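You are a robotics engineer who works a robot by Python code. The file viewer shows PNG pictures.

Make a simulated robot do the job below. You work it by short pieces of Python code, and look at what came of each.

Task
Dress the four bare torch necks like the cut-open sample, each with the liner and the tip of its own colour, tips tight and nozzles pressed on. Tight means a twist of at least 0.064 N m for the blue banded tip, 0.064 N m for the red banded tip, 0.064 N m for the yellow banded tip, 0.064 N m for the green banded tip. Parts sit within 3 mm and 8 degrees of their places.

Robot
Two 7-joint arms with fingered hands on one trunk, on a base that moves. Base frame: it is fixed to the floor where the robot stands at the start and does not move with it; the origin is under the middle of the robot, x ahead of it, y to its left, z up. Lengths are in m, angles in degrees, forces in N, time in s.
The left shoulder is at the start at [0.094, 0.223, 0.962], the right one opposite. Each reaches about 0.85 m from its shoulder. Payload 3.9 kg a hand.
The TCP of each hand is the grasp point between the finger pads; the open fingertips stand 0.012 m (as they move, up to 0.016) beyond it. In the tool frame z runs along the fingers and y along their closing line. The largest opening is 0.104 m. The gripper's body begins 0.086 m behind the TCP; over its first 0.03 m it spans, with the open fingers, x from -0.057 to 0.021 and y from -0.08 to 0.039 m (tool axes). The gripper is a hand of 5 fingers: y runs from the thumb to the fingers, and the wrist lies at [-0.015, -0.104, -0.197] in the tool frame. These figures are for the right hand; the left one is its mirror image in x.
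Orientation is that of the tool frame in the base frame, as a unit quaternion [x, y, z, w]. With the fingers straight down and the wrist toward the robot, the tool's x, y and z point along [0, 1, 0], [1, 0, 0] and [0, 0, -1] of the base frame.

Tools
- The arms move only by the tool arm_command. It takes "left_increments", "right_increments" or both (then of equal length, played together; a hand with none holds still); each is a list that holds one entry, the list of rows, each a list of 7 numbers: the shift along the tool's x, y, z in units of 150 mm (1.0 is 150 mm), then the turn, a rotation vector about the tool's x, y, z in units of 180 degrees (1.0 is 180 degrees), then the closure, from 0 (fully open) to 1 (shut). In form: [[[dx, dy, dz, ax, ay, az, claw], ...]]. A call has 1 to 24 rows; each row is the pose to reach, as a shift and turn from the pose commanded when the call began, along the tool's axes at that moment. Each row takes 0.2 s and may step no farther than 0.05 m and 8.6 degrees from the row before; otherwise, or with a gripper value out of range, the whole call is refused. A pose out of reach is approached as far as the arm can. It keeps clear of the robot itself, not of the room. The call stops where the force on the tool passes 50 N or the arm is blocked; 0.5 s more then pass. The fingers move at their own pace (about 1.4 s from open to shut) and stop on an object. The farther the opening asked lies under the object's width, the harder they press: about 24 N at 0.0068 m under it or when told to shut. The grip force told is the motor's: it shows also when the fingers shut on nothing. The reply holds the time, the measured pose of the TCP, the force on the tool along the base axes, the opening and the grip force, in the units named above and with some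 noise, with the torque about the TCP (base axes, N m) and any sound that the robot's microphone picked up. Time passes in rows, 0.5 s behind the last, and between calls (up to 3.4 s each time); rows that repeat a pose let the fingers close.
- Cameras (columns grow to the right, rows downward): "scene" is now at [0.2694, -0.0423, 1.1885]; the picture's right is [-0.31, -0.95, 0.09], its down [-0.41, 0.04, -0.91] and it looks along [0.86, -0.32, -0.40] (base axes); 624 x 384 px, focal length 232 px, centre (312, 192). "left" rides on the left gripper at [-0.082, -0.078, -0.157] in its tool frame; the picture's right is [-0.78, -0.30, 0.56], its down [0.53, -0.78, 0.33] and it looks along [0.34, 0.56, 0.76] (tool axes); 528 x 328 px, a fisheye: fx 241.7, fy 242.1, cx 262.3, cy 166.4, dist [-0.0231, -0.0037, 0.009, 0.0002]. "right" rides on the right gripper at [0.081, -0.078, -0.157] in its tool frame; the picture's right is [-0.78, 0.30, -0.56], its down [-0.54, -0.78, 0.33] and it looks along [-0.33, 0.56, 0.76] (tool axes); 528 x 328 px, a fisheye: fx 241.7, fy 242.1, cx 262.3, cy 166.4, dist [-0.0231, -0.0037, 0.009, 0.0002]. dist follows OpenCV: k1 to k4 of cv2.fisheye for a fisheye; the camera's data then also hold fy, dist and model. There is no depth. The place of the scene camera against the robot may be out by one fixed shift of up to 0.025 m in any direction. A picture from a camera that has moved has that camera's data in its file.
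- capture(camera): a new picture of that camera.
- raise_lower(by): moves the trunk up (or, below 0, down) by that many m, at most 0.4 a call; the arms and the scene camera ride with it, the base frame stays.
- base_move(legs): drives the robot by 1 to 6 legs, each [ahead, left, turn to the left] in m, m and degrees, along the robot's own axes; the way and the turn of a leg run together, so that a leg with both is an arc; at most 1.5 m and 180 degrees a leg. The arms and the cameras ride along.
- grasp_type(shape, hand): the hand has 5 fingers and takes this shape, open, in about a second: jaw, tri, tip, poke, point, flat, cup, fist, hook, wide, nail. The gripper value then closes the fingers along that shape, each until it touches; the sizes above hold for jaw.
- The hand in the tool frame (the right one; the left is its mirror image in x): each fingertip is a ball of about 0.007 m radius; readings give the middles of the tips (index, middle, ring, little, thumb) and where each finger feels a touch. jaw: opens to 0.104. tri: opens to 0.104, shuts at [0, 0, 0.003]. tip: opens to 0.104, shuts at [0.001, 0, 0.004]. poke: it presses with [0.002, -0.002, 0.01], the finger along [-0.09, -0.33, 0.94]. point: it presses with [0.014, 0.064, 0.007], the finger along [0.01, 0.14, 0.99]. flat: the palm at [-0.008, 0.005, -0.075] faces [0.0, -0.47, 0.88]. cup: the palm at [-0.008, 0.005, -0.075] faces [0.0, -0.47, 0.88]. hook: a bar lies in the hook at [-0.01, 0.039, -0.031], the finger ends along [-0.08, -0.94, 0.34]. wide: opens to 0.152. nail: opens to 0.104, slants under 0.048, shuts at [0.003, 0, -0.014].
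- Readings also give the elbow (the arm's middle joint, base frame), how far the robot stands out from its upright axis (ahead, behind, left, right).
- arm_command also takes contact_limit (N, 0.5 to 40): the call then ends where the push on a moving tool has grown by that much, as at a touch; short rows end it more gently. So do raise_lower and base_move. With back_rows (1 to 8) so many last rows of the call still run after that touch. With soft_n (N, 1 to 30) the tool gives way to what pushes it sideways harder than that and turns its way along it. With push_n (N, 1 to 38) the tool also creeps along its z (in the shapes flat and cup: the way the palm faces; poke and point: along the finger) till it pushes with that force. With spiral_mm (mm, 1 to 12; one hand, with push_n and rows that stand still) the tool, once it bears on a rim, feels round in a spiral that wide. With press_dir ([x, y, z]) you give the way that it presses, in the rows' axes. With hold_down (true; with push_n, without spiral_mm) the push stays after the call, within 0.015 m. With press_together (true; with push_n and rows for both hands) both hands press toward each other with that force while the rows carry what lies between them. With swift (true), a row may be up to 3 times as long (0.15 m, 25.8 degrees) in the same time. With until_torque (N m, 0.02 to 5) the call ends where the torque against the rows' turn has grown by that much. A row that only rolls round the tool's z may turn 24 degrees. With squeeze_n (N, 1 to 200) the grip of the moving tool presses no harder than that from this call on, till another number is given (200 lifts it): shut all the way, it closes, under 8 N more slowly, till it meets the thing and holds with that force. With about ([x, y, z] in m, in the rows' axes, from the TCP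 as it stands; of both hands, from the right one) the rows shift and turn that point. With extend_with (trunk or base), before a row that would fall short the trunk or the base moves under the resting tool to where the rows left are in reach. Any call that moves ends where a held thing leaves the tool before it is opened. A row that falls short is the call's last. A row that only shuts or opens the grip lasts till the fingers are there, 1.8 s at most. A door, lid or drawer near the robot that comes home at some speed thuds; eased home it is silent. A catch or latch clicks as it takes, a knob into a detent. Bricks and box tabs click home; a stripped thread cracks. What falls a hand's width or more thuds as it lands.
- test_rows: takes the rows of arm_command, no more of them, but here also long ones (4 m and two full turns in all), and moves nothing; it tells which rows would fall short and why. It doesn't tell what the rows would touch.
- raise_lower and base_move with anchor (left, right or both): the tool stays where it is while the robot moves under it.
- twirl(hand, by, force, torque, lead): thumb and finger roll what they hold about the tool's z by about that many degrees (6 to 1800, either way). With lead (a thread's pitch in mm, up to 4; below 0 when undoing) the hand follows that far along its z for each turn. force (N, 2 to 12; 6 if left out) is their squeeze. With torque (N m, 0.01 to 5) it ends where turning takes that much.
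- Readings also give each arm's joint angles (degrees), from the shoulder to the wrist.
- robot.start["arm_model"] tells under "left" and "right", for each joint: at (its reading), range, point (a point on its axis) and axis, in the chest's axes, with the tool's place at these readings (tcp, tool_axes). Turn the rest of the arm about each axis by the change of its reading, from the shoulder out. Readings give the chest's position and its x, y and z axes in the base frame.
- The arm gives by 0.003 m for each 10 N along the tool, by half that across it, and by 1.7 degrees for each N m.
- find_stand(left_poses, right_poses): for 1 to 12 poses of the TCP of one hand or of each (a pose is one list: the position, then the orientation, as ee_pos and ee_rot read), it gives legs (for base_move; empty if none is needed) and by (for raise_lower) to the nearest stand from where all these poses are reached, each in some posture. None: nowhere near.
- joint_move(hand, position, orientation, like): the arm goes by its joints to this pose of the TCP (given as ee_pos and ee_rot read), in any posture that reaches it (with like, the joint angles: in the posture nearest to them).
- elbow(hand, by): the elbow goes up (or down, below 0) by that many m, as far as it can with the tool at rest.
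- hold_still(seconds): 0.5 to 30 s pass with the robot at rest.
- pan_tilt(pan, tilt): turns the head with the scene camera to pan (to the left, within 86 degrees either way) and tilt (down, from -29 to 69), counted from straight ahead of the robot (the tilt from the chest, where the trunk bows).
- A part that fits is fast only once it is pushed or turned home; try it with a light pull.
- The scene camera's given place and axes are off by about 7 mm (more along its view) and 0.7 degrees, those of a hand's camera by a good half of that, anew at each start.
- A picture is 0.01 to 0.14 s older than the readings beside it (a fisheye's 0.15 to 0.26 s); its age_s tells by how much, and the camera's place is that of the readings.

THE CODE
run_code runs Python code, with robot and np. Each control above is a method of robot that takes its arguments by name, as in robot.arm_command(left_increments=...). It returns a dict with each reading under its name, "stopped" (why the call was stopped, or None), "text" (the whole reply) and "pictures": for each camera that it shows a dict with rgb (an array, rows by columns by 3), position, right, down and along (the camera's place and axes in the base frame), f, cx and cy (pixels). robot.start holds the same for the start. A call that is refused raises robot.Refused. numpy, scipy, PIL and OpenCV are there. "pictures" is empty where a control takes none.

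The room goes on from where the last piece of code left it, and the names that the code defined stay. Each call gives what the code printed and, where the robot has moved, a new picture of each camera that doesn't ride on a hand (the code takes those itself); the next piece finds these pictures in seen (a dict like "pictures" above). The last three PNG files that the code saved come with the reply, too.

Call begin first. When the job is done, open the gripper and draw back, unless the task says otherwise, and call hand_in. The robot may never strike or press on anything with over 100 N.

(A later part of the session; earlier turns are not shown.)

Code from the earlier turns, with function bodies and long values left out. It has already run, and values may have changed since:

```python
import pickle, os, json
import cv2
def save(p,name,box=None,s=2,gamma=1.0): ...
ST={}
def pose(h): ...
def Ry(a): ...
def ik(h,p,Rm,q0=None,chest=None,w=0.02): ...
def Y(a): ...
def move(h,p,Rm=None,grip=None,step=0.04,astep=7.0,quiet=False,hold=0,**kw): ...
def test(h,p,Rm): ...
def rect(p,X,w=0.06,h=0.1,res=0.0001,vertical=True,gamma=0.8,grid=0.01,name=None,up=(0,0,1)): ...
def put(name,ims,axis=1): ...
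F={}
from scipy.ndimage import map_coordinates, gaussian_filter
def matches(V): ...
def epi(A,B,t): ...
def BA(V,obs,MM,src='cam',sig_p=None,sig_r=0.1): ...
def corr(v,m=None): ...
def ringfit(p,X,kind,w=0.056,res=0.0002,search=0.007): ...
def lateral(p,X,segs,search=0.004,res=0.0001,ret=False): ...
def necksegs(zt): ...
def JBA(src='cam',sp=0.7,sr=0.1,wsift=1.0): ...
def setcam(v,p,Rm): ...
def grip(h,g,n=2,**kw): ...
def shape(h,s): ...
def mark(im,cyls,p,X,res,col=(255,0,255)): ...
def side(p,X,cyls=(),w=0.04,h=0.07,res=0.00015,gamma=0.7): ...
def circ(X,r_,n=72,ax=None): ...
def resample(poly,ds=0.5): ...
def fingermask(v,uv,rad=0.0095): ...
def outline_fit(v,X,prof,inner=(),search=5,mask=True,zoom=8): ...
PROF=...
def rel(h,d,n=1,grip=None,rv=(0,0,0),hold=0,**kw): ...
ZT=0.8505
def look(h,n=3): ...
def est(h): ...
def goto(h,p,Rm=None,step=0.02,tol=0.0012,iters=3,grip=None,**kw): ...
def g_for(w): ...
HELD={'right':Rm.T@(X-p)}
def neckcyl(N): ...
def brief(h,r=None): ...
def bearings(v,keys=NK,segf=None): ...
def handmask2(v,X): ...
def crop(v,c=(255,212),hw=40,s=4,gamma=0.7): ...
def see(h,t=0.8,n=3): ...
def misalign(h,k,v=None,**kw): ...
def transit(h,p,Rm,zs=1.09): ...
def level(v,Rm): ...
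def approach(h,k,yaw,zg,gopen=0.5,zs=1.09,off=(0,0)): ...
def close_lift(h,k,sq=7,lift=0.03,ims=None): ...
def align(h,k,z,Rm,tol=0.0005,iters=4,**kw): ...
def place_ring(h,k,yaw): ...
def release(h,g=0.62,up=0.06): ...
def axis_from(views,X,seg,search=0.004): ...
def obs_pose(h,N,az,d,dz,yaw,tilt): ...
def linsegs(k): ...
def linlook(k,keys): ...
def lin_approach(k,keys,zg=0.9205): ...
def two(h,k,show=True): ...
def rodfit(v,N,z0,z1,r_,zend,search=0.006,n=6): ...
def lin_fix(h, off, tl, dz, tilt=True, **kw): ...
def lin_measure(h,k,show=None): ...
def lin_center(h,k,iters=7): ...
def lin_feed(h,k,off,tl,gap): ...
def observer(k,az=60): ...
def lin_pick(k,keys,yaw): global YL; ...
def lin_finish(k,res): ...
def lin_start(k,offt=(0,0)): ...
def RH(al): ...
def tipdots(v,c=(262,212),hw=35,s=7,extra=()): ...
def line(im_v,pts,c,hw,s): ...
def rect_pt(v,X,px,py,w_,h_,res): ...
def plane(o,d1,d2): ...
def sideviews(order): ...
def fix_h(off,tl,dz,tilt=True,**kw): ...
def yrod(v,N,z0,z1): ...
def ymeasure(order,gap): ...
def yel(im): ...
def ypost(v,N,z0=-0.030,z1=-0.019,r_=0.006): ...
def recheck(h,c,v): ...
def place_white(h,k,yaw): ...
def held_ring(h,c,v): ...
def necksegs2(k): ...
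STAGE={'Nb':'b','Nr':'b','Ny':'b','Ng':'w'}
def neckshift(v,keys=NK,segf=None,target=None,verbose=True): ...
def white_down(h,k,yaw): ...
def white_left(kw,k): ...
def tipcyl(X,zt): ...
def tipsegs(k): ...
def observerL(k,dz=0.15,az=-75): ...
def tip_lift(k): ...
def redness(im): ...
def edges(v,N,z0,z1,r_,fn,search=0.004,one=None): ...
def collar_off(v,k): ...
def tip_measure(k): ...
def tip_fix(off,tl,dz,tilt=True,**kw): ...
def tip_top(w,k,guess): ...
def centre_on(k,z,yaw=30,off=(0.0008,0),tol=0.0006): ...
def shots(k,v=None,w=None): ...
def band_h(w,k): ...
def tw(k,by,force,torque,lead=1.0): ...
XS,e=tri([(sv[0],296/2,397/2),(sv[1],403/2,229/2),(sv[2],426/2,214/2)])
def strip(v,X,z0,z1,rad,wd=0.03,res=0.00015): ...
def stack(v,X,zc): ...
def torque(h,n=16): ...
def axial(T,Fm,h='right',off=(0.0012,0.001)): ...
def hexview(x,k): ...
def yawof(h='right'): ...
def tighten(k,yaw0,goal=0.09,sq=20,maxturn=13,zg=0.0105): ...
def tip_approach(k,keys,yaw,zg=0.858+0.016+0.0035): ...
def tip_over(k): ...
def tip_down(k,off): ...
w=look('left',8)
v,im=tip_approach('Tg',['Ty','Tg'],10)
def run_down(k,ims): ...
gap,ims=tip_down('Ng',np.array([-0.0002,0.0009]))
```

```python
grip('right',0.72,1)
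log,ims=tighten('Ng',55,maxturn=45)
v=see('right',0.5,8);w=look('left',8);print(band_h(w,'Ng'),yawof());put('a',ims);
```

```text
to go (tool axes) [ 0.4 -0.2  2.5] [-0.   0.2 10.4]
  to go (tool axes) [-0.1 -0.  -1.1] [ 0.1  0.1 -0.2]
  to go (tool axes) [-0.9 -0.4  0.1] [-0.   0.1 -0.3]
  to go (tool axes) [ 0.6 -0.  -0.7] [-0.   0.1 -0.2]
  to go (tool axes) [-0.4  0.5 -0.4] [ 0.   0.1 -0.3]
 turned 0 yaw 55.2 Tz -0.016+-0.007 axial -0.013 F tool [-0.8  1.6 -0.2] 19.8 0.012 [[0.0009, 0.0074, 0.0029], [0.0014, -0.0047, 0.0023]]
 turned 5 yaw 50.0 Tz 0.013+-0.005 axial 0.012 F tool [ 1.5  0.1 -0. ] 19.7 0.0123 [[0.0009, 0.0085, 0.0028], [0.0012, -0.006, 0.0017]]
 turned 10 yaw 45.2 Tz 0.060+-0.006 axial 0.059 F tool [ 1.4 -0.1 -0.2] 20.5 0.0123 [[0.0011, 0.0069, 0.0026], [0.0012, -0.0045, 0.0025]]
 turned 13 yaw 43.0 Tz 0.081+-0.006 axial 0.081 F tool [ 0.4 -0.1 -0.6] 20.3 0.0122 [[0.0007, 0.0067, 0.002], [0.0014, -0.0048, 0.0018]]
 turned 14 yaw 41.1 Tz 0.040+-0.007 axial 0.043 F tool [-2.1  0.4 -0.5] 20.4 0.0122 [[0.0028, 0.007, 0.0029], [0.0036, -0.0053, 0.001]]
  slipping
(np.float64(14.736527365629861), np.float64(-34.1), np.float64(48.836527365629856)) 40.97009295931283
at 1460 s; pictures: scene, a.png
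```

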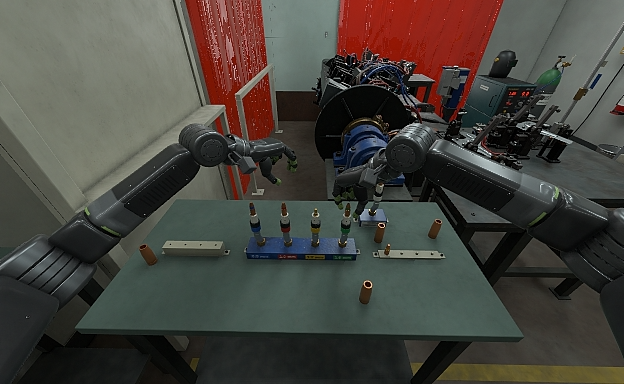

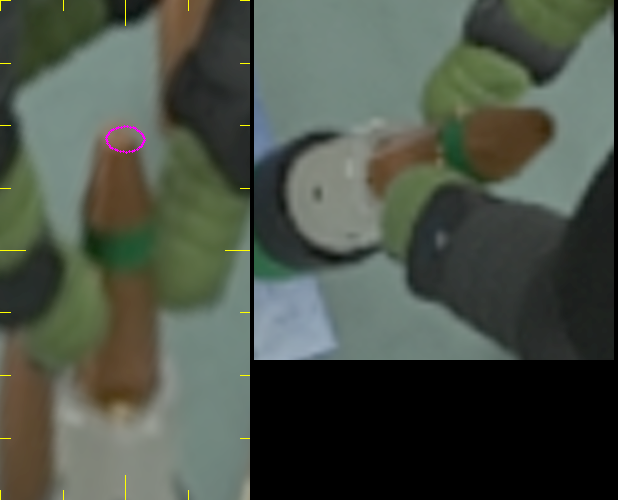

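```python
KNOWN=set(ST.keys());print(sorted(k for k in KNOWN if not k.startswith(('left','right'))))
def upd(r):
    for k in('left_touch','right_touch'): ST.pop(k,None)
    for k,v in r.items():
        if k!='pictures': ST[k]=v
        if 'sound' in k or 'heard' in k or k not in KNOWN and k!='pictures': print('  NEW',k,v)
    return r
log,ims=tighten('Ng',49,maxturn=25)
v=see('right',0.5,8);w=look('left',8);print(band_h(w,'Ng'),yawof());put('a',ims);
```

```text
['chest axes', 'chest position', 'fingers rolled', 'head pan, tilt', 'heard', 'robot x, y, heading', 'stands out', 'stopped', 'stopped in row 10 (left hand)', 'stopped in row 10 (right hand)', 'stopped in row 13 (right hand)', 'stopped in row 14 (right hand)', 'stopped in row 15 (left hand)', 'stopped in row 15 (right hand)', 'stopped in row 3 (right hand)', 'stopped in row 4 (right hand)', 'stopped in row 9 (right hand)', 'strokes', 'text', 'time', 'trunk travel left (down, up)']
  to go (tool axes) [-0.2 -0.2  0.5] [ 0.3 -0.3  8. ]
  to go (tool axes) [-0.  -0.2  0.4] [-0.2  0.1  0.1]
 turned 0 yaw 48.8 Tz -0.003+-0.006 axial -0.002 F tool [-0.2  0.3  0.1] 20.2 0.0076 [[-0.0001, 0.0083, 0.0044], [-0.0001, -0.0053, 0.0012]]
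 turned 5 yaw 44.1 Tz 0.049+-0.006 axial 0.052 F tool [-0.9  1.4 -0.6] 19.8 0.0075 [[0.0015, 0.007, 0.0042], [0.0012, -0.0044, 0.0025]]
 turned 8 yaw 41.2 Tz 0.082+-0.005 axial 0.082 F tool [ 0.1  0.5 -0.8] 19.9 0.007 [[0.0002, 0.0077, 0.0044], [0.0006, -0.005, 0.0022]]
 turned 10 yaw 39.8 Tz 0.092+-0.006 axial 0.095 F tool [-1.1  1.2 -0.7] 19.6 0.0073 [[0.0007, 0.0072, 0.0034], [0.0006, -0.0048, 0.0029]]
  confirm Tz 0.101+-0.005 axial 0.104
(np.float64(15.851546205688614), np.float64(-33.0), np.float64(48.851546205688614)) 39.69042646490656
at 1498 s; pictures: scene, a.png
```

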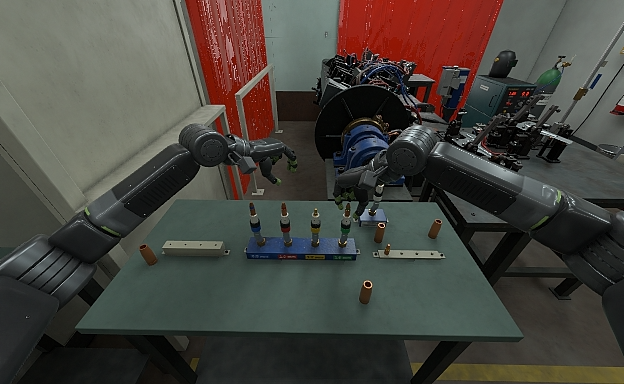

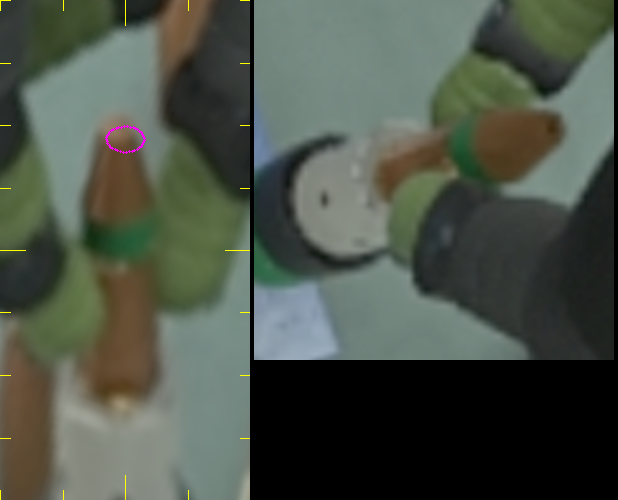

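```python
print('heard earlier:',ST.get('heard'));ST.pop('heard',None)
rel('right',(0,0,0.07),n=5);STAGE['Ng']='t'
h='right';transit(h,(0.58,-0.47,1.11),Y(25),zs=1.11)
shape(h,'tri');grip(h,0.45)
ims=approach(h,'n2',25,ZT+0.0415,gopen=0.52,zs=1.0);put('a',ims)
observerL('Nr',dz=0.175)
```

```text
heard earlier: thud, thud
n2 [ 0.5589 -0.4633  0.9155] 1.46
  left [ -0.5  -1.1 -32.1]
  left [ 1.1  0.3 -0.1]
  left [-0.4 -0.1  0.5]
left p=[ 0.8106 -0.1184  1.0914] tilt=24.1 yaw=-50.3 F=[0.1, 0.5, -0.4] w=0.0342 gf=0.0 stop=None [65.5, 45.8, -44.1, 79.4, 90.4, -55.4, -25.8]
at 1515 s; pictures: scene, a.png
```

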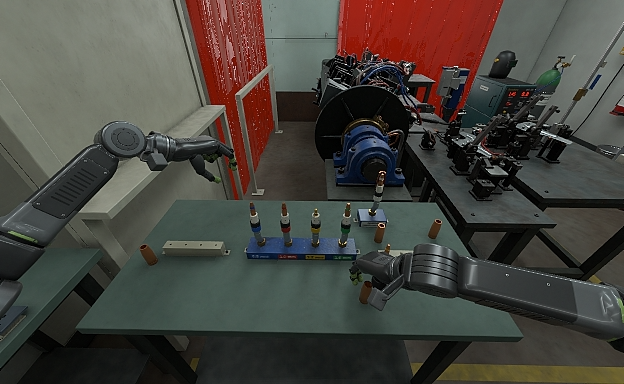

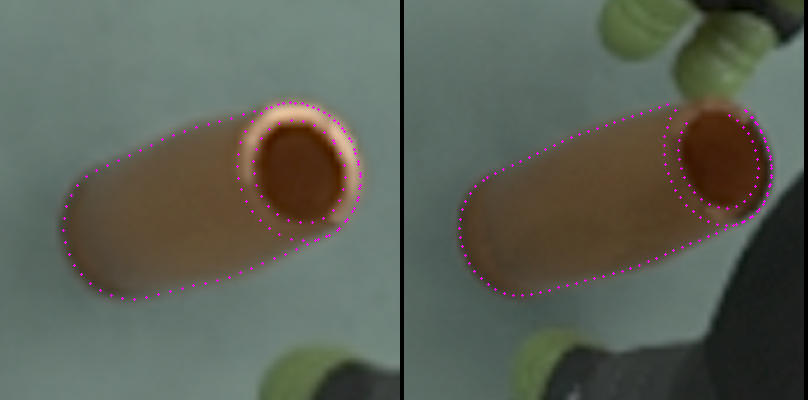

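```python
v=close_lift(h,'n2',sq=9);os.replace('a.png','b.png')
NL=0.065
N=F['Nr'];Rm=Y(35)
if 0.014<ST[h+'_width']<0.03 and np.linalg.norm(HELD[h][:2])<0.004:
    transit(h,np.r_[N[:2],N[2]+0.031+0.006+NL]-Rm@HELD[h],Rm,zs=1.125)
    v=see(h);w=look('left');p,Rt=v['tool'];zt=(p+Rt@HELD[h])[2];print(brief(h),zt)
    put('a',[side(x,N+[0,0,0.03],[(*N[:2],zt,.0102),(*N[:2],zt-NL,.0125)],w=0.06,h=0.18,res=0.0002) for x in(v,w)])
```

```text
right p=[ 0.56   -0.4647  0.8914] tilt=0.3 yaw=25.3 F=[0.1, 0.3, 0.1] w=0.0178 gf=8.9 stop=None [[0.0061, 0.0116, 0.0046], [-0.0051, 0.0112, 0.0036], None, None, [0.001, -0.0121, 0.0031]]
held [  0.2  -0.7 -24. ] right p=[ 0.5604 -0.4625  0.9197] tilt=0.3 yaw=25.3 F=[0.1, -0.4, -0.4] w=0.0184 gf=8.7 stop=None
right p=[ 0.7107 -0.2727  1.1034] tilt=0.0 yaw=34.8 F=[-0.3, 1.0, -0.5] w=0.0181 gf=8.7 stop=None 1.127980182297465
at 1527 s; pictures: scene, b.png, a.png
```

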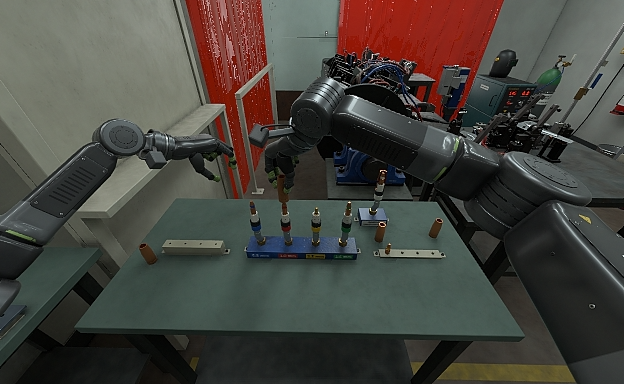

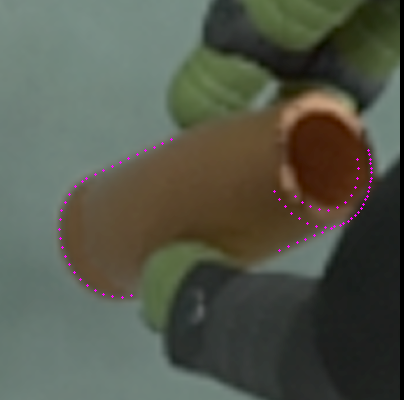

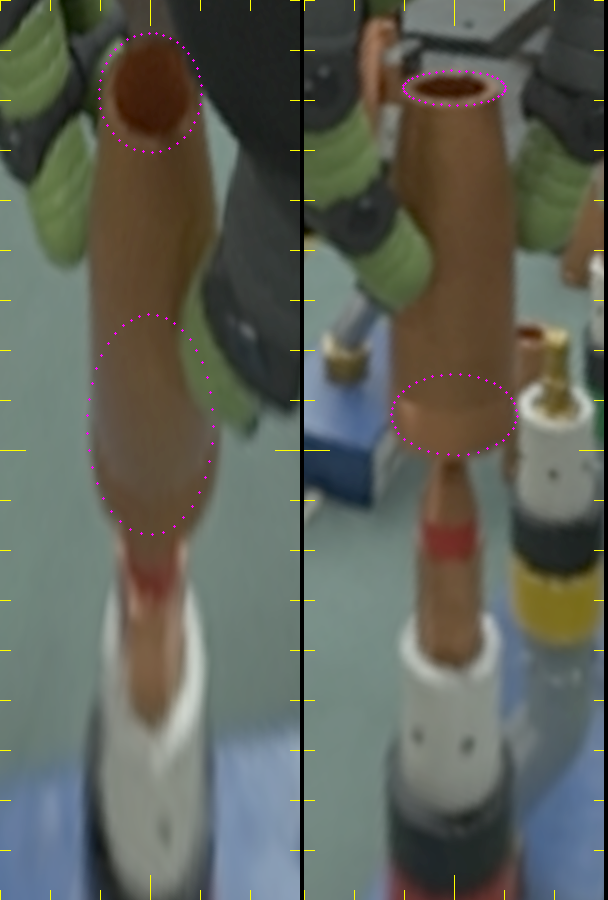

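```python
def noz_measure(h,k):
    N=F[k];o='left' if h=='right' else 'right';v=see(h);w=look(o);p,Rm=v['tool'];zt=(p+Rm@HELD[h])[2];zb=zt-NL;A=[];y=[];ims=[]
    for x in(v,w):
        d=N-x['position'];ex=np.cross(d,[0,0,1.]);ex/=np.linalg.norm(ex)
        ob=lateral(x,N,[(zb+0.000,zb+0.010,0.0125)],search=0.004)[0]
        ob2=edges(x,N,zb+0.0,zb+0.010,0.0125,redness)
        n1=collar_off(x,k);n2=edges(x,N,N[2]-0.028,N[2]-0.020,0.010,lambda im:im.astype(np.float32).mean(2));n3=neckshift(x,target=k,verbose=False)@ex
        no=np.median([n1,n2,n3]);oo=(ob+ob2)/2 if abs(ob-ob2)<0.001 else (ob if abs(ob-no)<abs(ob2-no) else ob2)
        print('   ',x['cam'],'nozzle %.1f %.1f collar %.1f diffuser %.1f row %.1f'%tuple(1000*np.array([ob,ob2,n1,n2,n3])))
        A.append(ex[:2]);y.append(oo-no)
        im=side(x,N+[0,0,0.0],[],w=0.045,h=0.15,res=0.00018);H,Wd=im.shape[:2]
        for a,zz,r_ in((oo,zb+0.005,0.0125),(no,N[2]-0.024,0.010),(no,N[2]-0.056,0.013)):
            for s_ in(-1,1): cv2.circle(im,(int(round(Wd/2+(a+s_*r_)/0.00018)),int(round(H/2-(zz-N[2])/0.00018))),2,(255,0,255),-1)
        ims.append(im)
    off=np.linalg.solve(A,y);print(' bottom off',(off*1000).round(2),'bottom z %.4f top %.4f'%(zb,zt),ST[h+'_width'],ST[h+'_finger_force'],ST[h+'_mean force'])
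    return off,zb,ims
def noz_center(h,k):
    N=F[k]
    off,zb,ims=noz_measure(h,k);assert np.linalg.norm(off)<0.005
    r=rel(h,np.r_[-off,0],n=1)
    r=rel(h,(0,0,1.020-zb),n=12,contact_limit=3)
    if r['stopped']: print('touch on the way')
    for it in range(4):
        off,zb,ims=noz_measure(h,k)
        if np.linalg.norm(off)<0.0006 or it==3 or np.linalg.norm(off)>0.004: break
        rel(h,np.r_[-off*0.85,0],contact_limit=3)
    return off,zb,ims
off,zb,ims=noz_center('right','Nr');put('a',ims);
```

```text
right nozzle 1.5 1.3 collar -0.2 diffuser 0.4 row 0.1
    left nozzle -0.0 -0.0 collar 0.9 diffuser -0.7 row -0.5
 bottom off [-0.15 -1.27] bottom z 1.0630 top 1.1280 0.0184 8.5 [0.2, 0.19, -1.05]
    right nozzle 2.8 1.3 collar 0.5 diffuser 1.1 row 0.5
    left nozzle -1.1 -0.9 collar 0.9 diffuser -0.8 row -0.3
 bottom off [ 0.98 -1.  ] bottom z 1.0202 top 1.0852 0.0183 9.3 [0.03, 0.04, -0.99]
    right nozzle 1.2 1.2 collar 1.0 diffuser -3.9 row 1.0
    left nozzle -0.2 0.3 collar 0.9 diffuser -0.8 row 0.2
 bottom off [ 0.25 -0.26] bottom z 1.0193 top 1.0843 0.0186 8.9 [-0.46, -0.37, -0.8]
at 1533 s; pictures: scene, a.png
```

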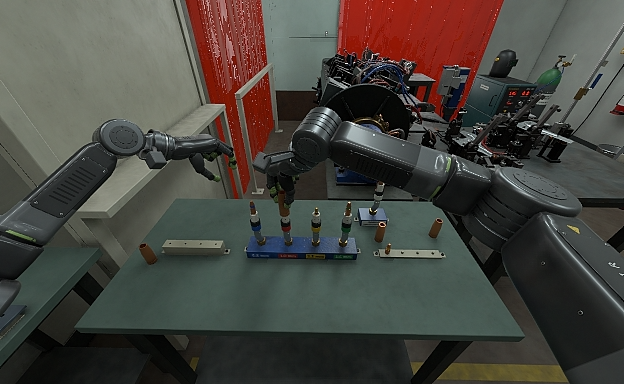

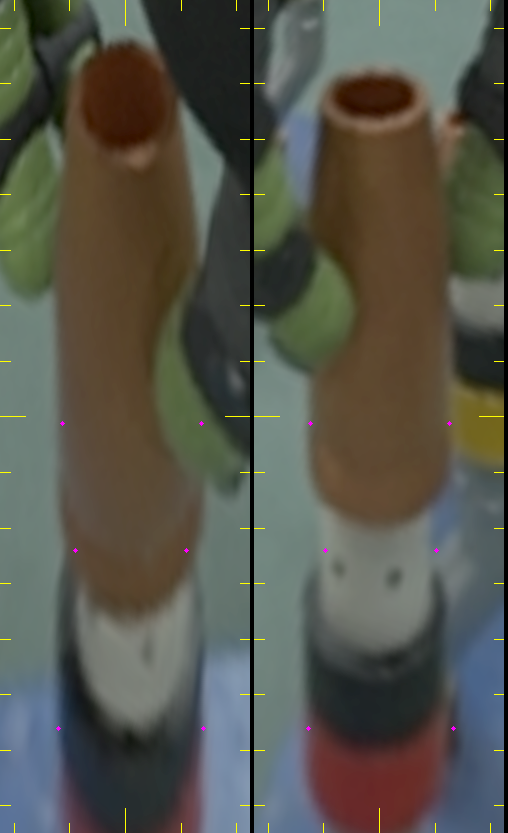

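```python
def ztop(h):
    v=see(h);p,Rm=v['tool'];return (p+Rm@HELD[h])[2],v
def nshots(h,k,v=None):
    N=F[k];w=look('left' if h=='right' else 'right');return side(w,N+[0,0,-0.005],[],w=0.045,h=0.13,res=0.00016)
r=rel('right',(0.0004,0.0001,-0.029),n=15,contact_limit=4);z,v=ztop('right');print(brief('right')[:150],'bottom',z-NL,ST['right_mean force'])
put('a',[nshots('right','Nr')]);
```

```text
right p=[ 0.7076 -0.2725  1.0488] tilt=0.0 yaw=34.8 F=[0.5, -0.3, -1.5] w=0.0187 gf=8.3 stop=None bottom 1.008839333989965 [0.69, 0.03, -1.12]
at 1536 s; pictures: scene, a.png
```

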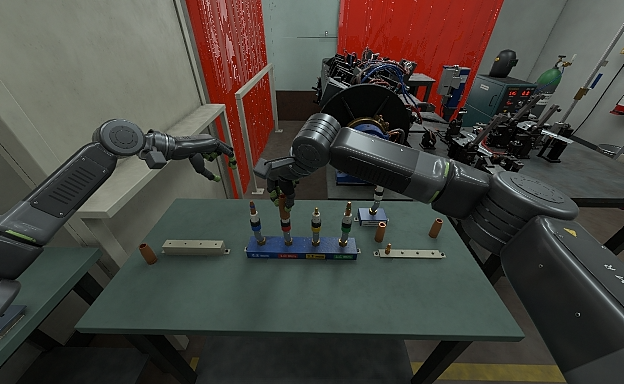

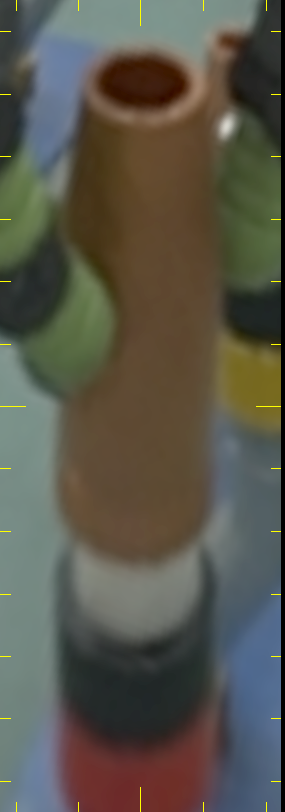

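```python
print(r['stopped'])
r=rel('right',(0,0,-0.018),n=12,contact_limit=5);print(r['stopped']);z,v=ztop('right');print('bottom',z-NL,ST['right_mean force'],ST.get('right_touch'))
put('a',[nshots('right','Nr'),crop(v,(252,212),50,4)]);
```

```text
stopped in row 9 (right hand): the force on the tool changed by as much as was asked; the commanded pose now lies on the row's line, as far along as the tool got
  NEW stopped in row 5 (right hand) the force on the tool changed by as much as was asked; the commanded pose now lies on the row's line, as far along as the tool got
stopped in row 5 (right hand): the force on the tool changed by as much as was asked; the commanded pose now lies on the row's line, as far along as the tool got
bottom 1.00784619321416 [1.1, 0.41, -2.01] [[0.0073, 0.0105, 0.0039], [-0.0073, 0.0113, 0.0044], None, None, [-0.0004, -0.0118, 0.0033]]
at 1539 s; pictures: scene, a.png
```

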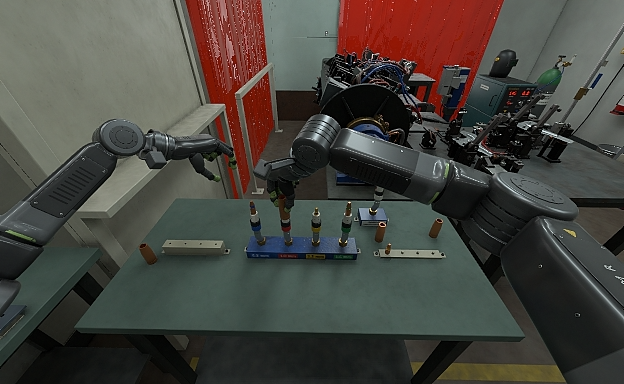

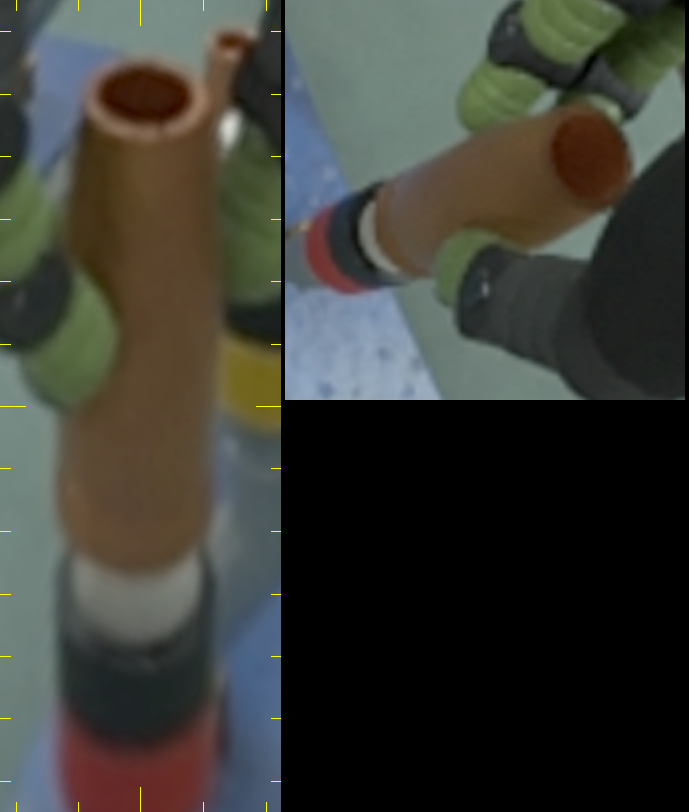

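```python
grip('right',1.0,2,squeeze_n=16)
r=rel('right',(0.0008,0.0003,-0.017),n=12,contact_limit=15);print(r['stopped'],r['right_ft_force']);z,v=ztop('right');print('bottom',z-NL,ST['right_mean force'],ST.get('right_touch'),ST['right_finger_force'])
put('a',[nshots('right','Nr'),crop(v,(252,212),50,4)]);
```

```text
None [-0.9, -1.5, 13.4]
bottom 0.9983592711793419 [-1.61, -0.66, 12.2] [[0.0058, 0.0094, 0.0029], [-0.0072, 0.011, 0.003], None, None, [0.0002, -0.0124, 0.0022]] 16.1
at 1543 s; pictures: scene, a.png
```

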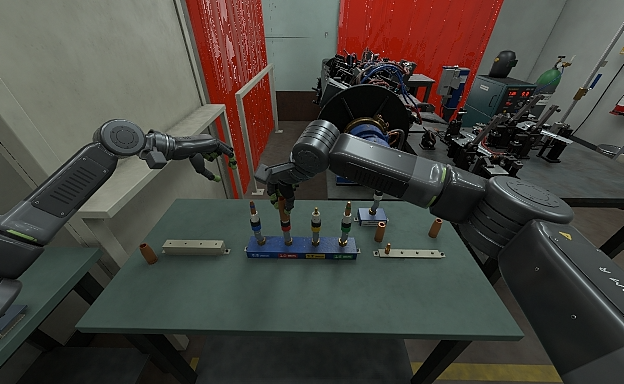

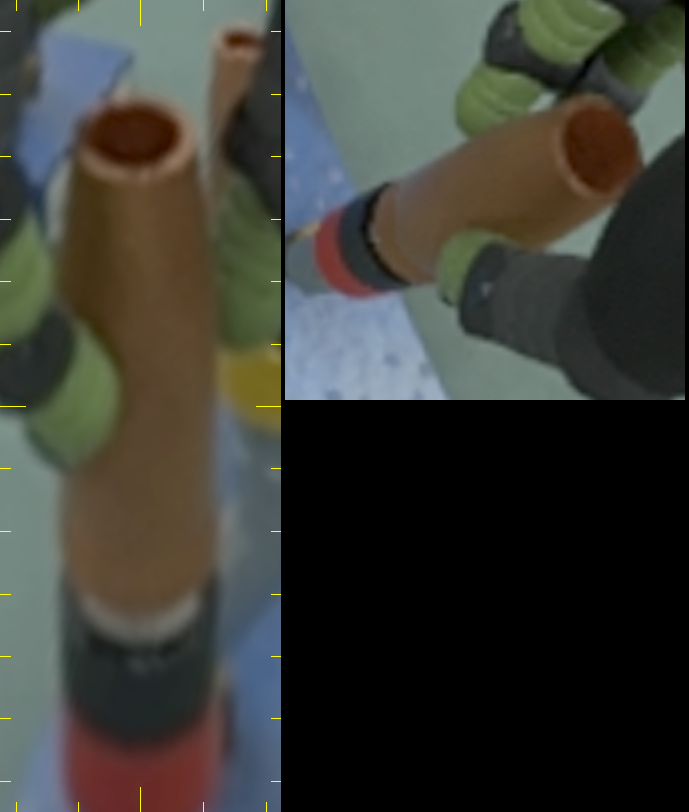

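```python
def noz_gap(h,k):
    """height of the nozzle's top in the side view, over the black ring's lower edge"""
    N=F[k];w=look('left' if h=='right' else 'right');s=neckshift(w,target=k,verbose=False);X=N+s
    d=X-w['position'];u=np.r_[d[:2]/np.linalg.norm(d[:2]),0];res=0.0001
    a=rect(w,X-u*0.0125+[0,0,-0.030],0.008,0.05,res,gamma=1.0,grid=0).astype(np.float32).mean(1)
    red=a[:,0]-a[:,1];i=np.argmin(gaussian_filter(np.gradient(red),4)[:330]);zb=-0.005-i*res
    return zb*1000,w
for i in range(4):
    r=rel('right',(0,0,-0.004),n=4,contact_limit=12);z,v=ztop('right');zb,w=noz_gap('right','Nr')
    print(r['stopped'] and 'stop','bottom by hand %.4f'%(z-NL),'by picture %.1f'%zb,ST['right_mean force'],ST['right_finger_force'],ST['right_width'])
    if ST['right_mean force'][2]>24: break
put('a',[nshots('right','Nr'),crop(v,(252,212),50,4)]);
```

```text
None bottom by hand 0.9966 by picture -26.7 [-1.36, -1.04, 15.4] 16.1 0.0175
  NEW heard snap
None bottom by hand 0.9918 by picture -31.6 [-0.04, -1.28, 12.24] 16.5 0.0169
None bottom by hand 0.9886 by picture -31.2 [-2.29, -2.27, 15.32] 16.4 0.0169
None bottom by hand 0.9846 by picture -31.8 [-0.53, -2.69, 15.38] 16.1 0.0169
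at 1551 s; pictures: scene, a.png
```

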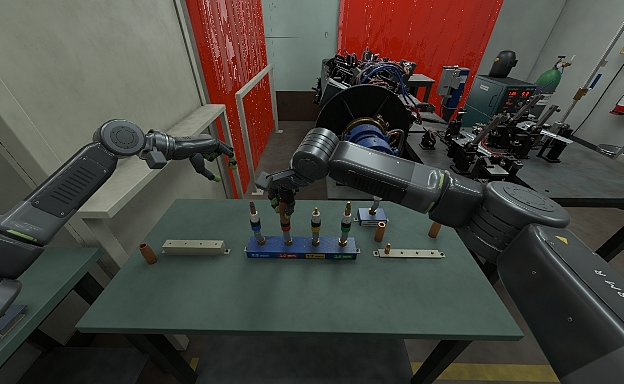

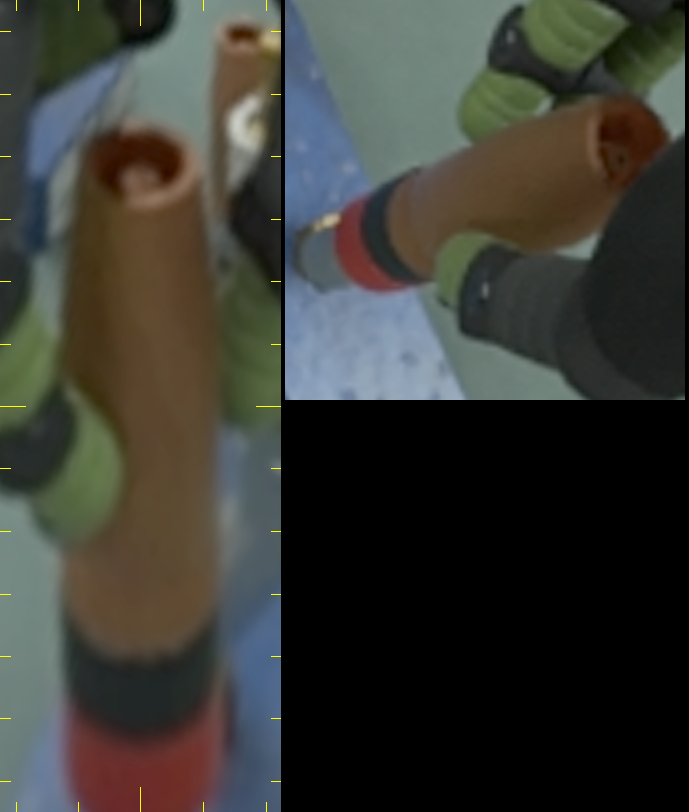

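```python
def noz_release(h,k):
    f=ST[h+'_mean force'][2]
    if f>4: rel(h,(0,0,f*0.00025),n=2)
    grip(h,0.55,2);rel(h,(0,0,0.075),n=5);STAGE[k]='n'
    v=see(h);zb,w=noz_gap(h,k);print('nozzle bottom',zb);return w
w=noz_release('right','Nr')
put('a',[side(w,F[k]+[0,0,-0.005],[],w=0.045,h=0.13,res=0.00016) for k in('Nb','Nr','Ny')]);
def YL2(yaw,lean): return Y(yaw)@Ry(lean)
Rl=YL2(70,-25);print(Rl)
for yaw,lean in((70,-25),(60,-28),(80,-25)):
    Rl=YL2(yaw,lean);p_=np.r_[F['n3'][:2],ZT+0.045];x,e,a_,m=ik('right',p_,Rl,[80,50,-70,80,100,-60,-30]);print(yaw,lean,x.round(),round(e,1),round(m),Rl.T@(np.r_[XS[:2],0.98]-p_))
```

```text
nozzle bottom -33.099999999999994
[[-0.8517  0.342   0.3971]
 [ 0.31    0.9397 -0.1445]
 [-0.4226  0.     -0.9063]]
70 -25 [ 55.  41. -53.  76.  79. -54. -64.] 0.0 61 [-0.0911  0.0222 -0.0507]
60 -28 [ 54.  43. -57.  83.  65. -48. -44.] 0.0 61 [-0.0895  0.0325 -0.0481]
80 -25 [ 55.  38. -49.  70.  86. -61. -80.] 0.0 54 [-0.0938  0.0112 -0.0495]
at 1557 s; pictures: scene, a.png
```

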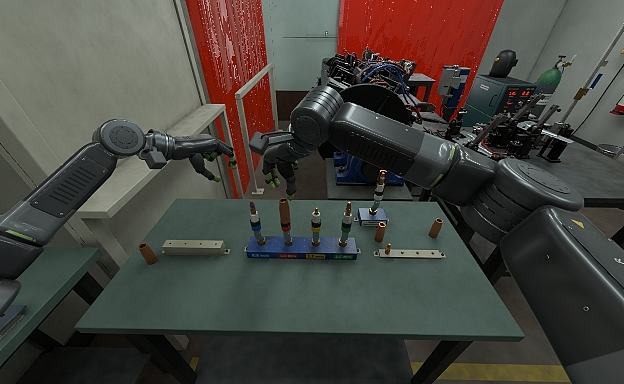

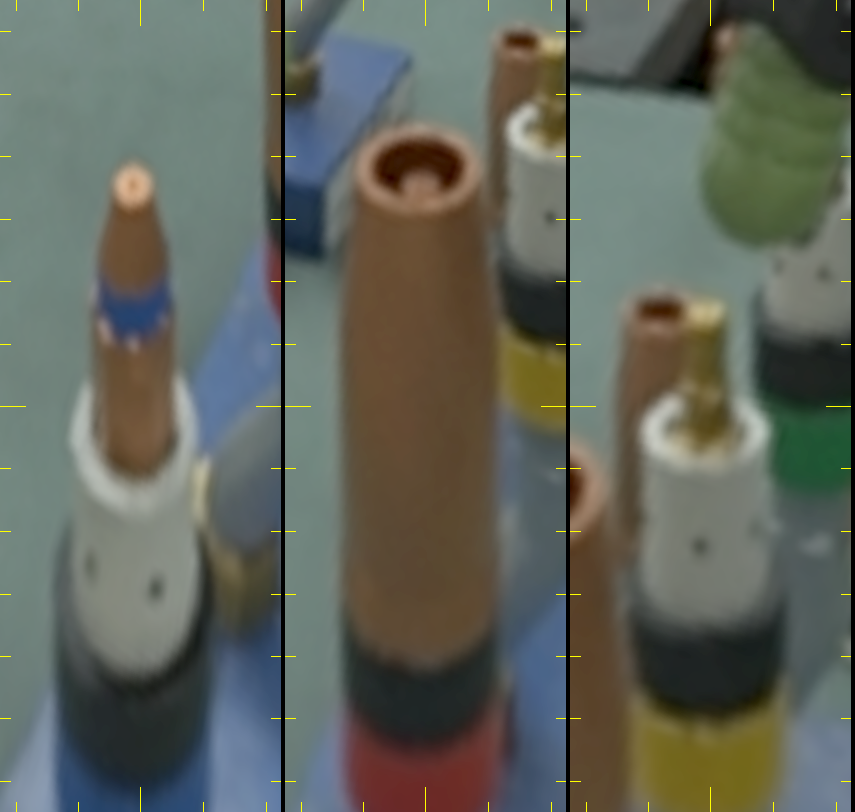

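```python
h='right';Rl=YL2(68,-25);X=np.r_[F['n3'][:2],ZT+0.065]
transit(h,(0.70,-0.56,1.13),Y(45),zs=1.13)
r=move(h,(0.72,-0.563,1.10),Rl);print(ST['right_joint angles'])
r=move(h,(0.735,-0.562,0.97),Rl,step=0.02,contact_limit=4);print(ST['right_joint angles'],ST['right_elbow'])
v=see(h);X,s,im=outline_fit(v,X,*PROF['n'],search=6);print(X,s);save(v,'a');put('b',[im]);
```

```text
right p=[ 0.7193 -0.5622  1.101 ] tilt=25.1 yaw=68.1 F=[0.1, -0.8, 0.6] w=0.0461 gf=0.1 stop=None err 1.5
[83.5, 49.9, -64.2, 89.2, 89.9, -66.6, -45.4]
right p=[ 0.7365 -0.563   0.9671] tilt=24.7 yaw=67.9 F=[0.2, -0.3, -0.5] w=0.0461 gf=0.0 stop=None err 3.4
[70.2, 48.3, -67.6, 85.4, 85.1, -52.6, -51.3] [0.3551, -0.7589, 1.1295]
[ 0.7492 -0.5625  0.9155] 1.4972646
at 1568 s; pictures: scene, a.png, b.png
```

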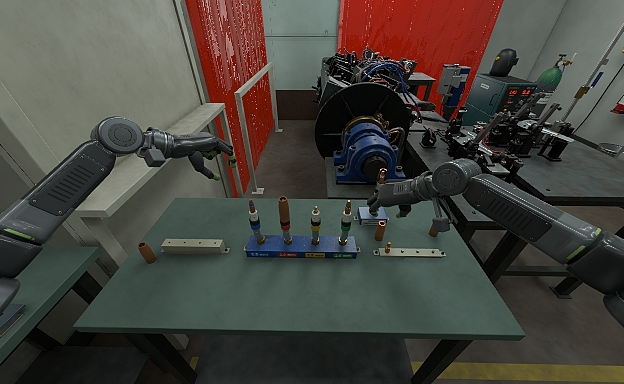

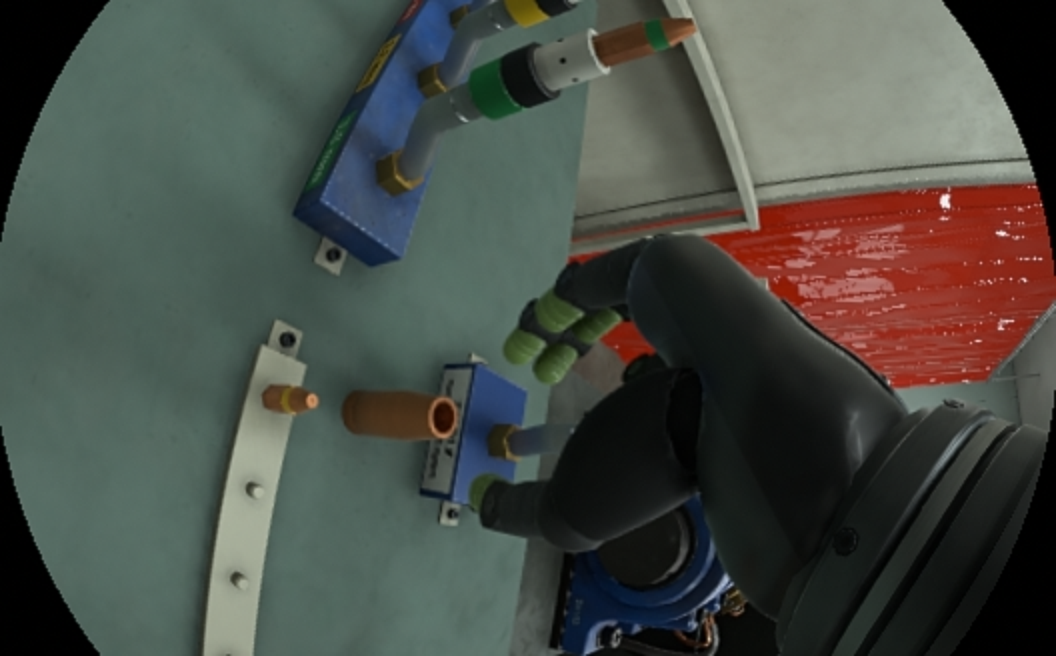

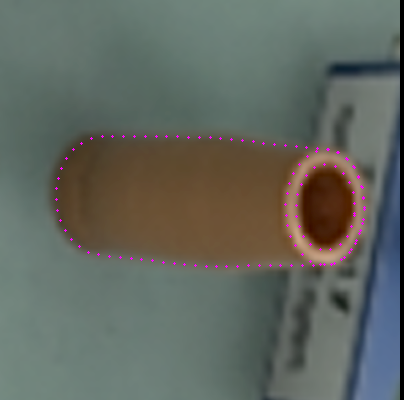

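```python
vgreen=look(h,8)
F['n3']=(X+np.r_[F['n3'][:2],ZT+0.065])/2;X=F['n3'].copy()
def tgt(z): return np.r_[X[:2],z]-Rl@np.array([0,0,0.0035])
r=rel(h,tgt(0.935)-v['tool'][0],n=8,contact_limit=3,grip=0.52);assert not r['stopped']
for it in range(4):
    v=see(h);X,s,im=outline_fit(v,X,*PROF['n'],search=3);d=tgt(ZT+0.036)-v['tool'][0];print((d*1000).round(1),ST['right_mean force'])
    if np.linalg.norm(d[:2])<0.0009 and abs(d[2])<0.002 or it==3: break
    r=rel(h,d,n=int(abs(d[2])/0.004)+1,contact_limit=3);assert not r['stopped']
z0=v['tool'][0][2]
grip(h,0.68,1);grip(h,1.0,3,squeeze_n=8);v2=see(h);print(brief(h),ST.get('right_touch'),ST['right_mean force'])
X2,s,im2=outline_fit(v2,X,*PROF['n'],search=3);print(X2-X);z0=(z0+v2['tool'][0][2])/2
r=rel(h,(-0.003,0,0.02),n=4);v=see(h);X3,s,im3=outline_fit(v,X2+v['tool'][0]-v2['tool'][0],*PROF['n'],search=3);print(X3-(X2+v['tool'][0]-v2['tool'][0]),ST['right_mean force'])
put('a',[im,im2,im3]);
```

```text
[  3.1  -0.4 -49.2] [-0.2, -0.35, 0.11]
[-1.9 -0.8  0.3] [0.08, -0.08, -0.05]
[ 0.6 -0.1 -0. ] [0.04, 0.28, 0.05]
right p=[ 0.7478 -0.5618  0.8892] tilt=24.7 yaw=67.9 F=[-0.1, 0.8, 0.5] w=0.0197 gf=7.6 stop=None [[0.0078, 0.0123, 0.0056], [-0.0066, 0.0123, 0.003], None, None, [-0.0014, -0.0131, 0.0029]] [-0.16, 0.12, 0.14]
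[-0.001  -0.0005  0.    ]
[ 0.0018 -0.0002  0.    ] [0.22, -0.06, -0.87]
at 1581 s; pictures: scene, a.png
```

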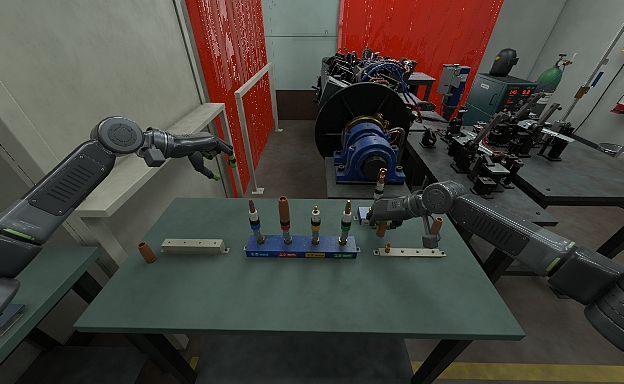

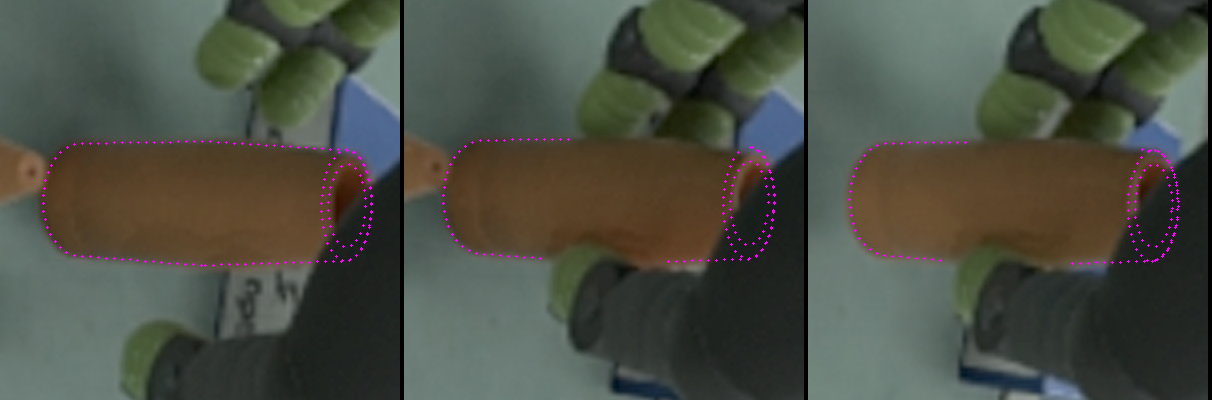

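```python
p,Rm=v['tool'];off3=X3-p
r=rel(h,(-0.005,0,0.055),n=4)
spot=np.array([0.60,-0.56,ZT+0.065]);print(test(h,spot-off3,Rl)[:80])
r=move(h,np.r_[(spot-off3)[:2],pose(h)[0][2]],Rl,step=0.025)
v=see(h);X4,s,im=outline_fit(v,v['tool'][0]+off3,*PROF['n'],search=3);print(X4,X4-v['tool'][0]-off3)
r=rel(h,(0,0,ZT+0.065+0.006-X4[2]),n=8,contact_limit=2.5);assert not r['stopped']
r=rel(h,(0,0,-0.011),n=8,contact_limit=2);v=see(h);print(r['stopped'],v['tool'][0],z0,ST['right_mean force'])
X5,s,im2=outline_fit(v,np.r_[(v['tool'][0]+off3)[:2],ZT+0.065],*PROF['n'],search=3);print(X5);put('a',[im,im2]);
```

```text
every row is in reach
right fingertips at the last pose, as now bent (base frame
right p=[ 0.5966 -0.558   0.9637] tilt=24.7 yaw=67.9 F=[-0.4, 0.9, -0.7] w=0.0187 gf=7.8 stop=None err 1.2
[ 0.5983 -0.5611  0.9906] [ 0.0004 -0.0011  0.    ]
  NEW stopped in row 7 (right hand) the force on the tool changed by as much as was asked; the commanded pose now lies on the row's line, as far along as the tool got
stopped in row 7 (right hand): the force on the tool changed by as much as was asked; the commanded pose now lies on the row's line, as far along as the tool got [ 0.597  -0.5594  0.8895] 0.8896269889925663 [0.22, -0.69, 1.05]
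[ 0.5999 -0.5612  0.9155]
at 1591 s; pictures: scene, a.png
```

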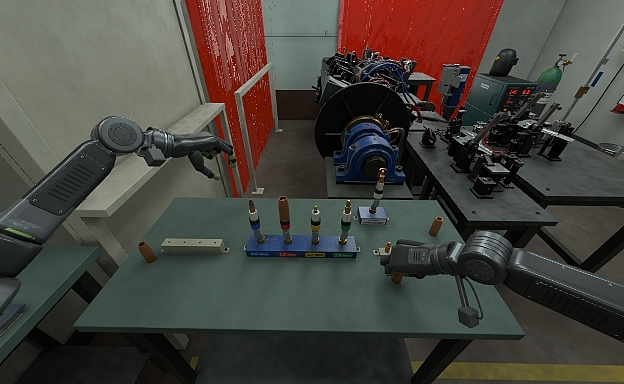

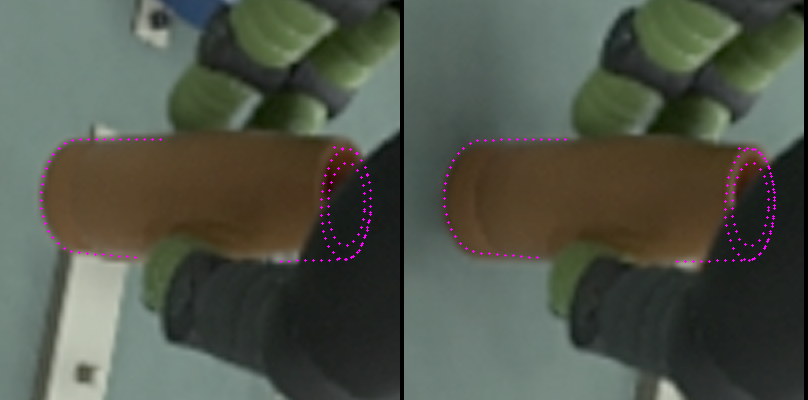

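```python
grip(h,0.5,2);rel(h,(0,0,0.07),n=5);F['n3']=X5
r=move(h,(0.60,-0.56,0.98),Y(25),quiet=True);print(ST['right_joint angles'])
def noz_fetch(h,kn,yaw,k,yaw2,zs=0.97):
    grip(h,0.45)
    ims=approach(h,kn,yaw,ZT+0.0415,gopen=0.52,zs=zs)
    v=close_lift(h,kn,sq=9,ims=ims);os.replace('a.png','b.png')
    assert 0.014<ST[h+'_width']<0.03 and np.linalg.norm(HELD[h][:2])<0.004
    N=F[k];Rm=Y(yaw2)
    transit(h,np.r_[N[:2],N[2]+0.031+0.008+NL]-Rm@HELD[h],Rm,zs=1.13)
    off,zb,ims=noz_center(h,k);put('a',ims);return off,zb
observerL('Ng',dz=0.18)
off,zb=noz_fetch('right','n3',25,'Ng',35)
```

```text
right p=[ 0.6007 -0.5583  0.9824] tilt=0.6 yaw=25.0 F=[-0.8, -0.2, -0.7] w=0.0521 gf=0.0 stop=None err 3.0
[63.3, 64.5, -61.4, 115.9, 69.7, -62.1, 19.2]
left p=[ 0.7926 -0.2786  1.0973] tilt=24.1 yaw=-50.0 F=[0.3, -0.1, 0.4] w=0.0342 gf=0.1 stop=None [71.4, 31.8, -53.2, 86.2, 68.9, -52.4, 0.7]
n3 [ 0.6005 -0.5607  0.9155] 1.54
  left [ -0.6   1.  -32.3]
  left [-0.6 -0.6  1.9]
  left [-0.5  0.1 -0.9]
right p=[ 0.6002 -0.5623  0.8916] tilt=0.3 yaw=25.1 F=[0.2, -0.8, 0.0] w=0.0182 gf=9.8 stop=None [[0.0069, 0.0113, 0.0038], [-0.0075, 0.0125, 0.004], None, None, [0.0001, -0.0116, 0.0028]]
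held [  0.3  -0.4 -22.8] right p=[ 0.5994 -0.5623  0.922 ] tilt=0.3 yaw=25.1 F=[0.3, 0.0, -1.3] w=0.0182 gf=9.2 stop=None
    right nozzle -1.0 -1.1 collar -0.0 diffuser -0.1 row -0.1
    left nozzle -0.8 -0.5 collar 0.8 diffuser -1.5 row -0.0
 bottom off [0.43 0.86] bottom z 1.0663 top 1.1313 0.0166 9.0 [-0.21, -0.08, -1.15]
    right nozzle -0.4 0.5 collar -0.0 diffuser -0.0 row -0.0
    left nozzle 1.9 1.8 collar 1.0 diffuser 2.5 row 0.4
 bottom off [-0.93  0.09] bottom z 1.0178 top 1.0828 0.018 8.4 [0.1, 0.36, -0.37]
    right nozzle 1.1 1.2 collar 0.7 diffuser -3.6 row 0.1
    left nozzle 1.1 1.0 collar 0.9 diffuser -1.4 row 0.1
 bottom off [-0.78 -0.97] bottom z 1.0188 top 1.0838 0.018 9.3 [0.06, 0.07, -0.88]
    right nozzle -0.8 -0.6 collar -0.1 diffuser 3.9 row -0.2
    left nozzle 0.5 0.5 collar 0.9 diffuser -1.6 row 0.4
 bottom off [-0.33  0.67] bottom z 1.0188 top 1.0838 0.018 9.1 [0.22, 0.07, -0.82]
    right nozzle -1.4 -0.8 collar -0.2 diffuser 3.9 row -0.2
    left nozzle 0.5 0.5 collar 0.9 diffuser -1.6 row 0.4
 bottom off [-0.41  0.97] bottom z 1.0188 top 1.0838 0.018 8.7 [0.26, 0.14, -0.69]
at 1628 s; pictures: scene, b.png, a.png
```

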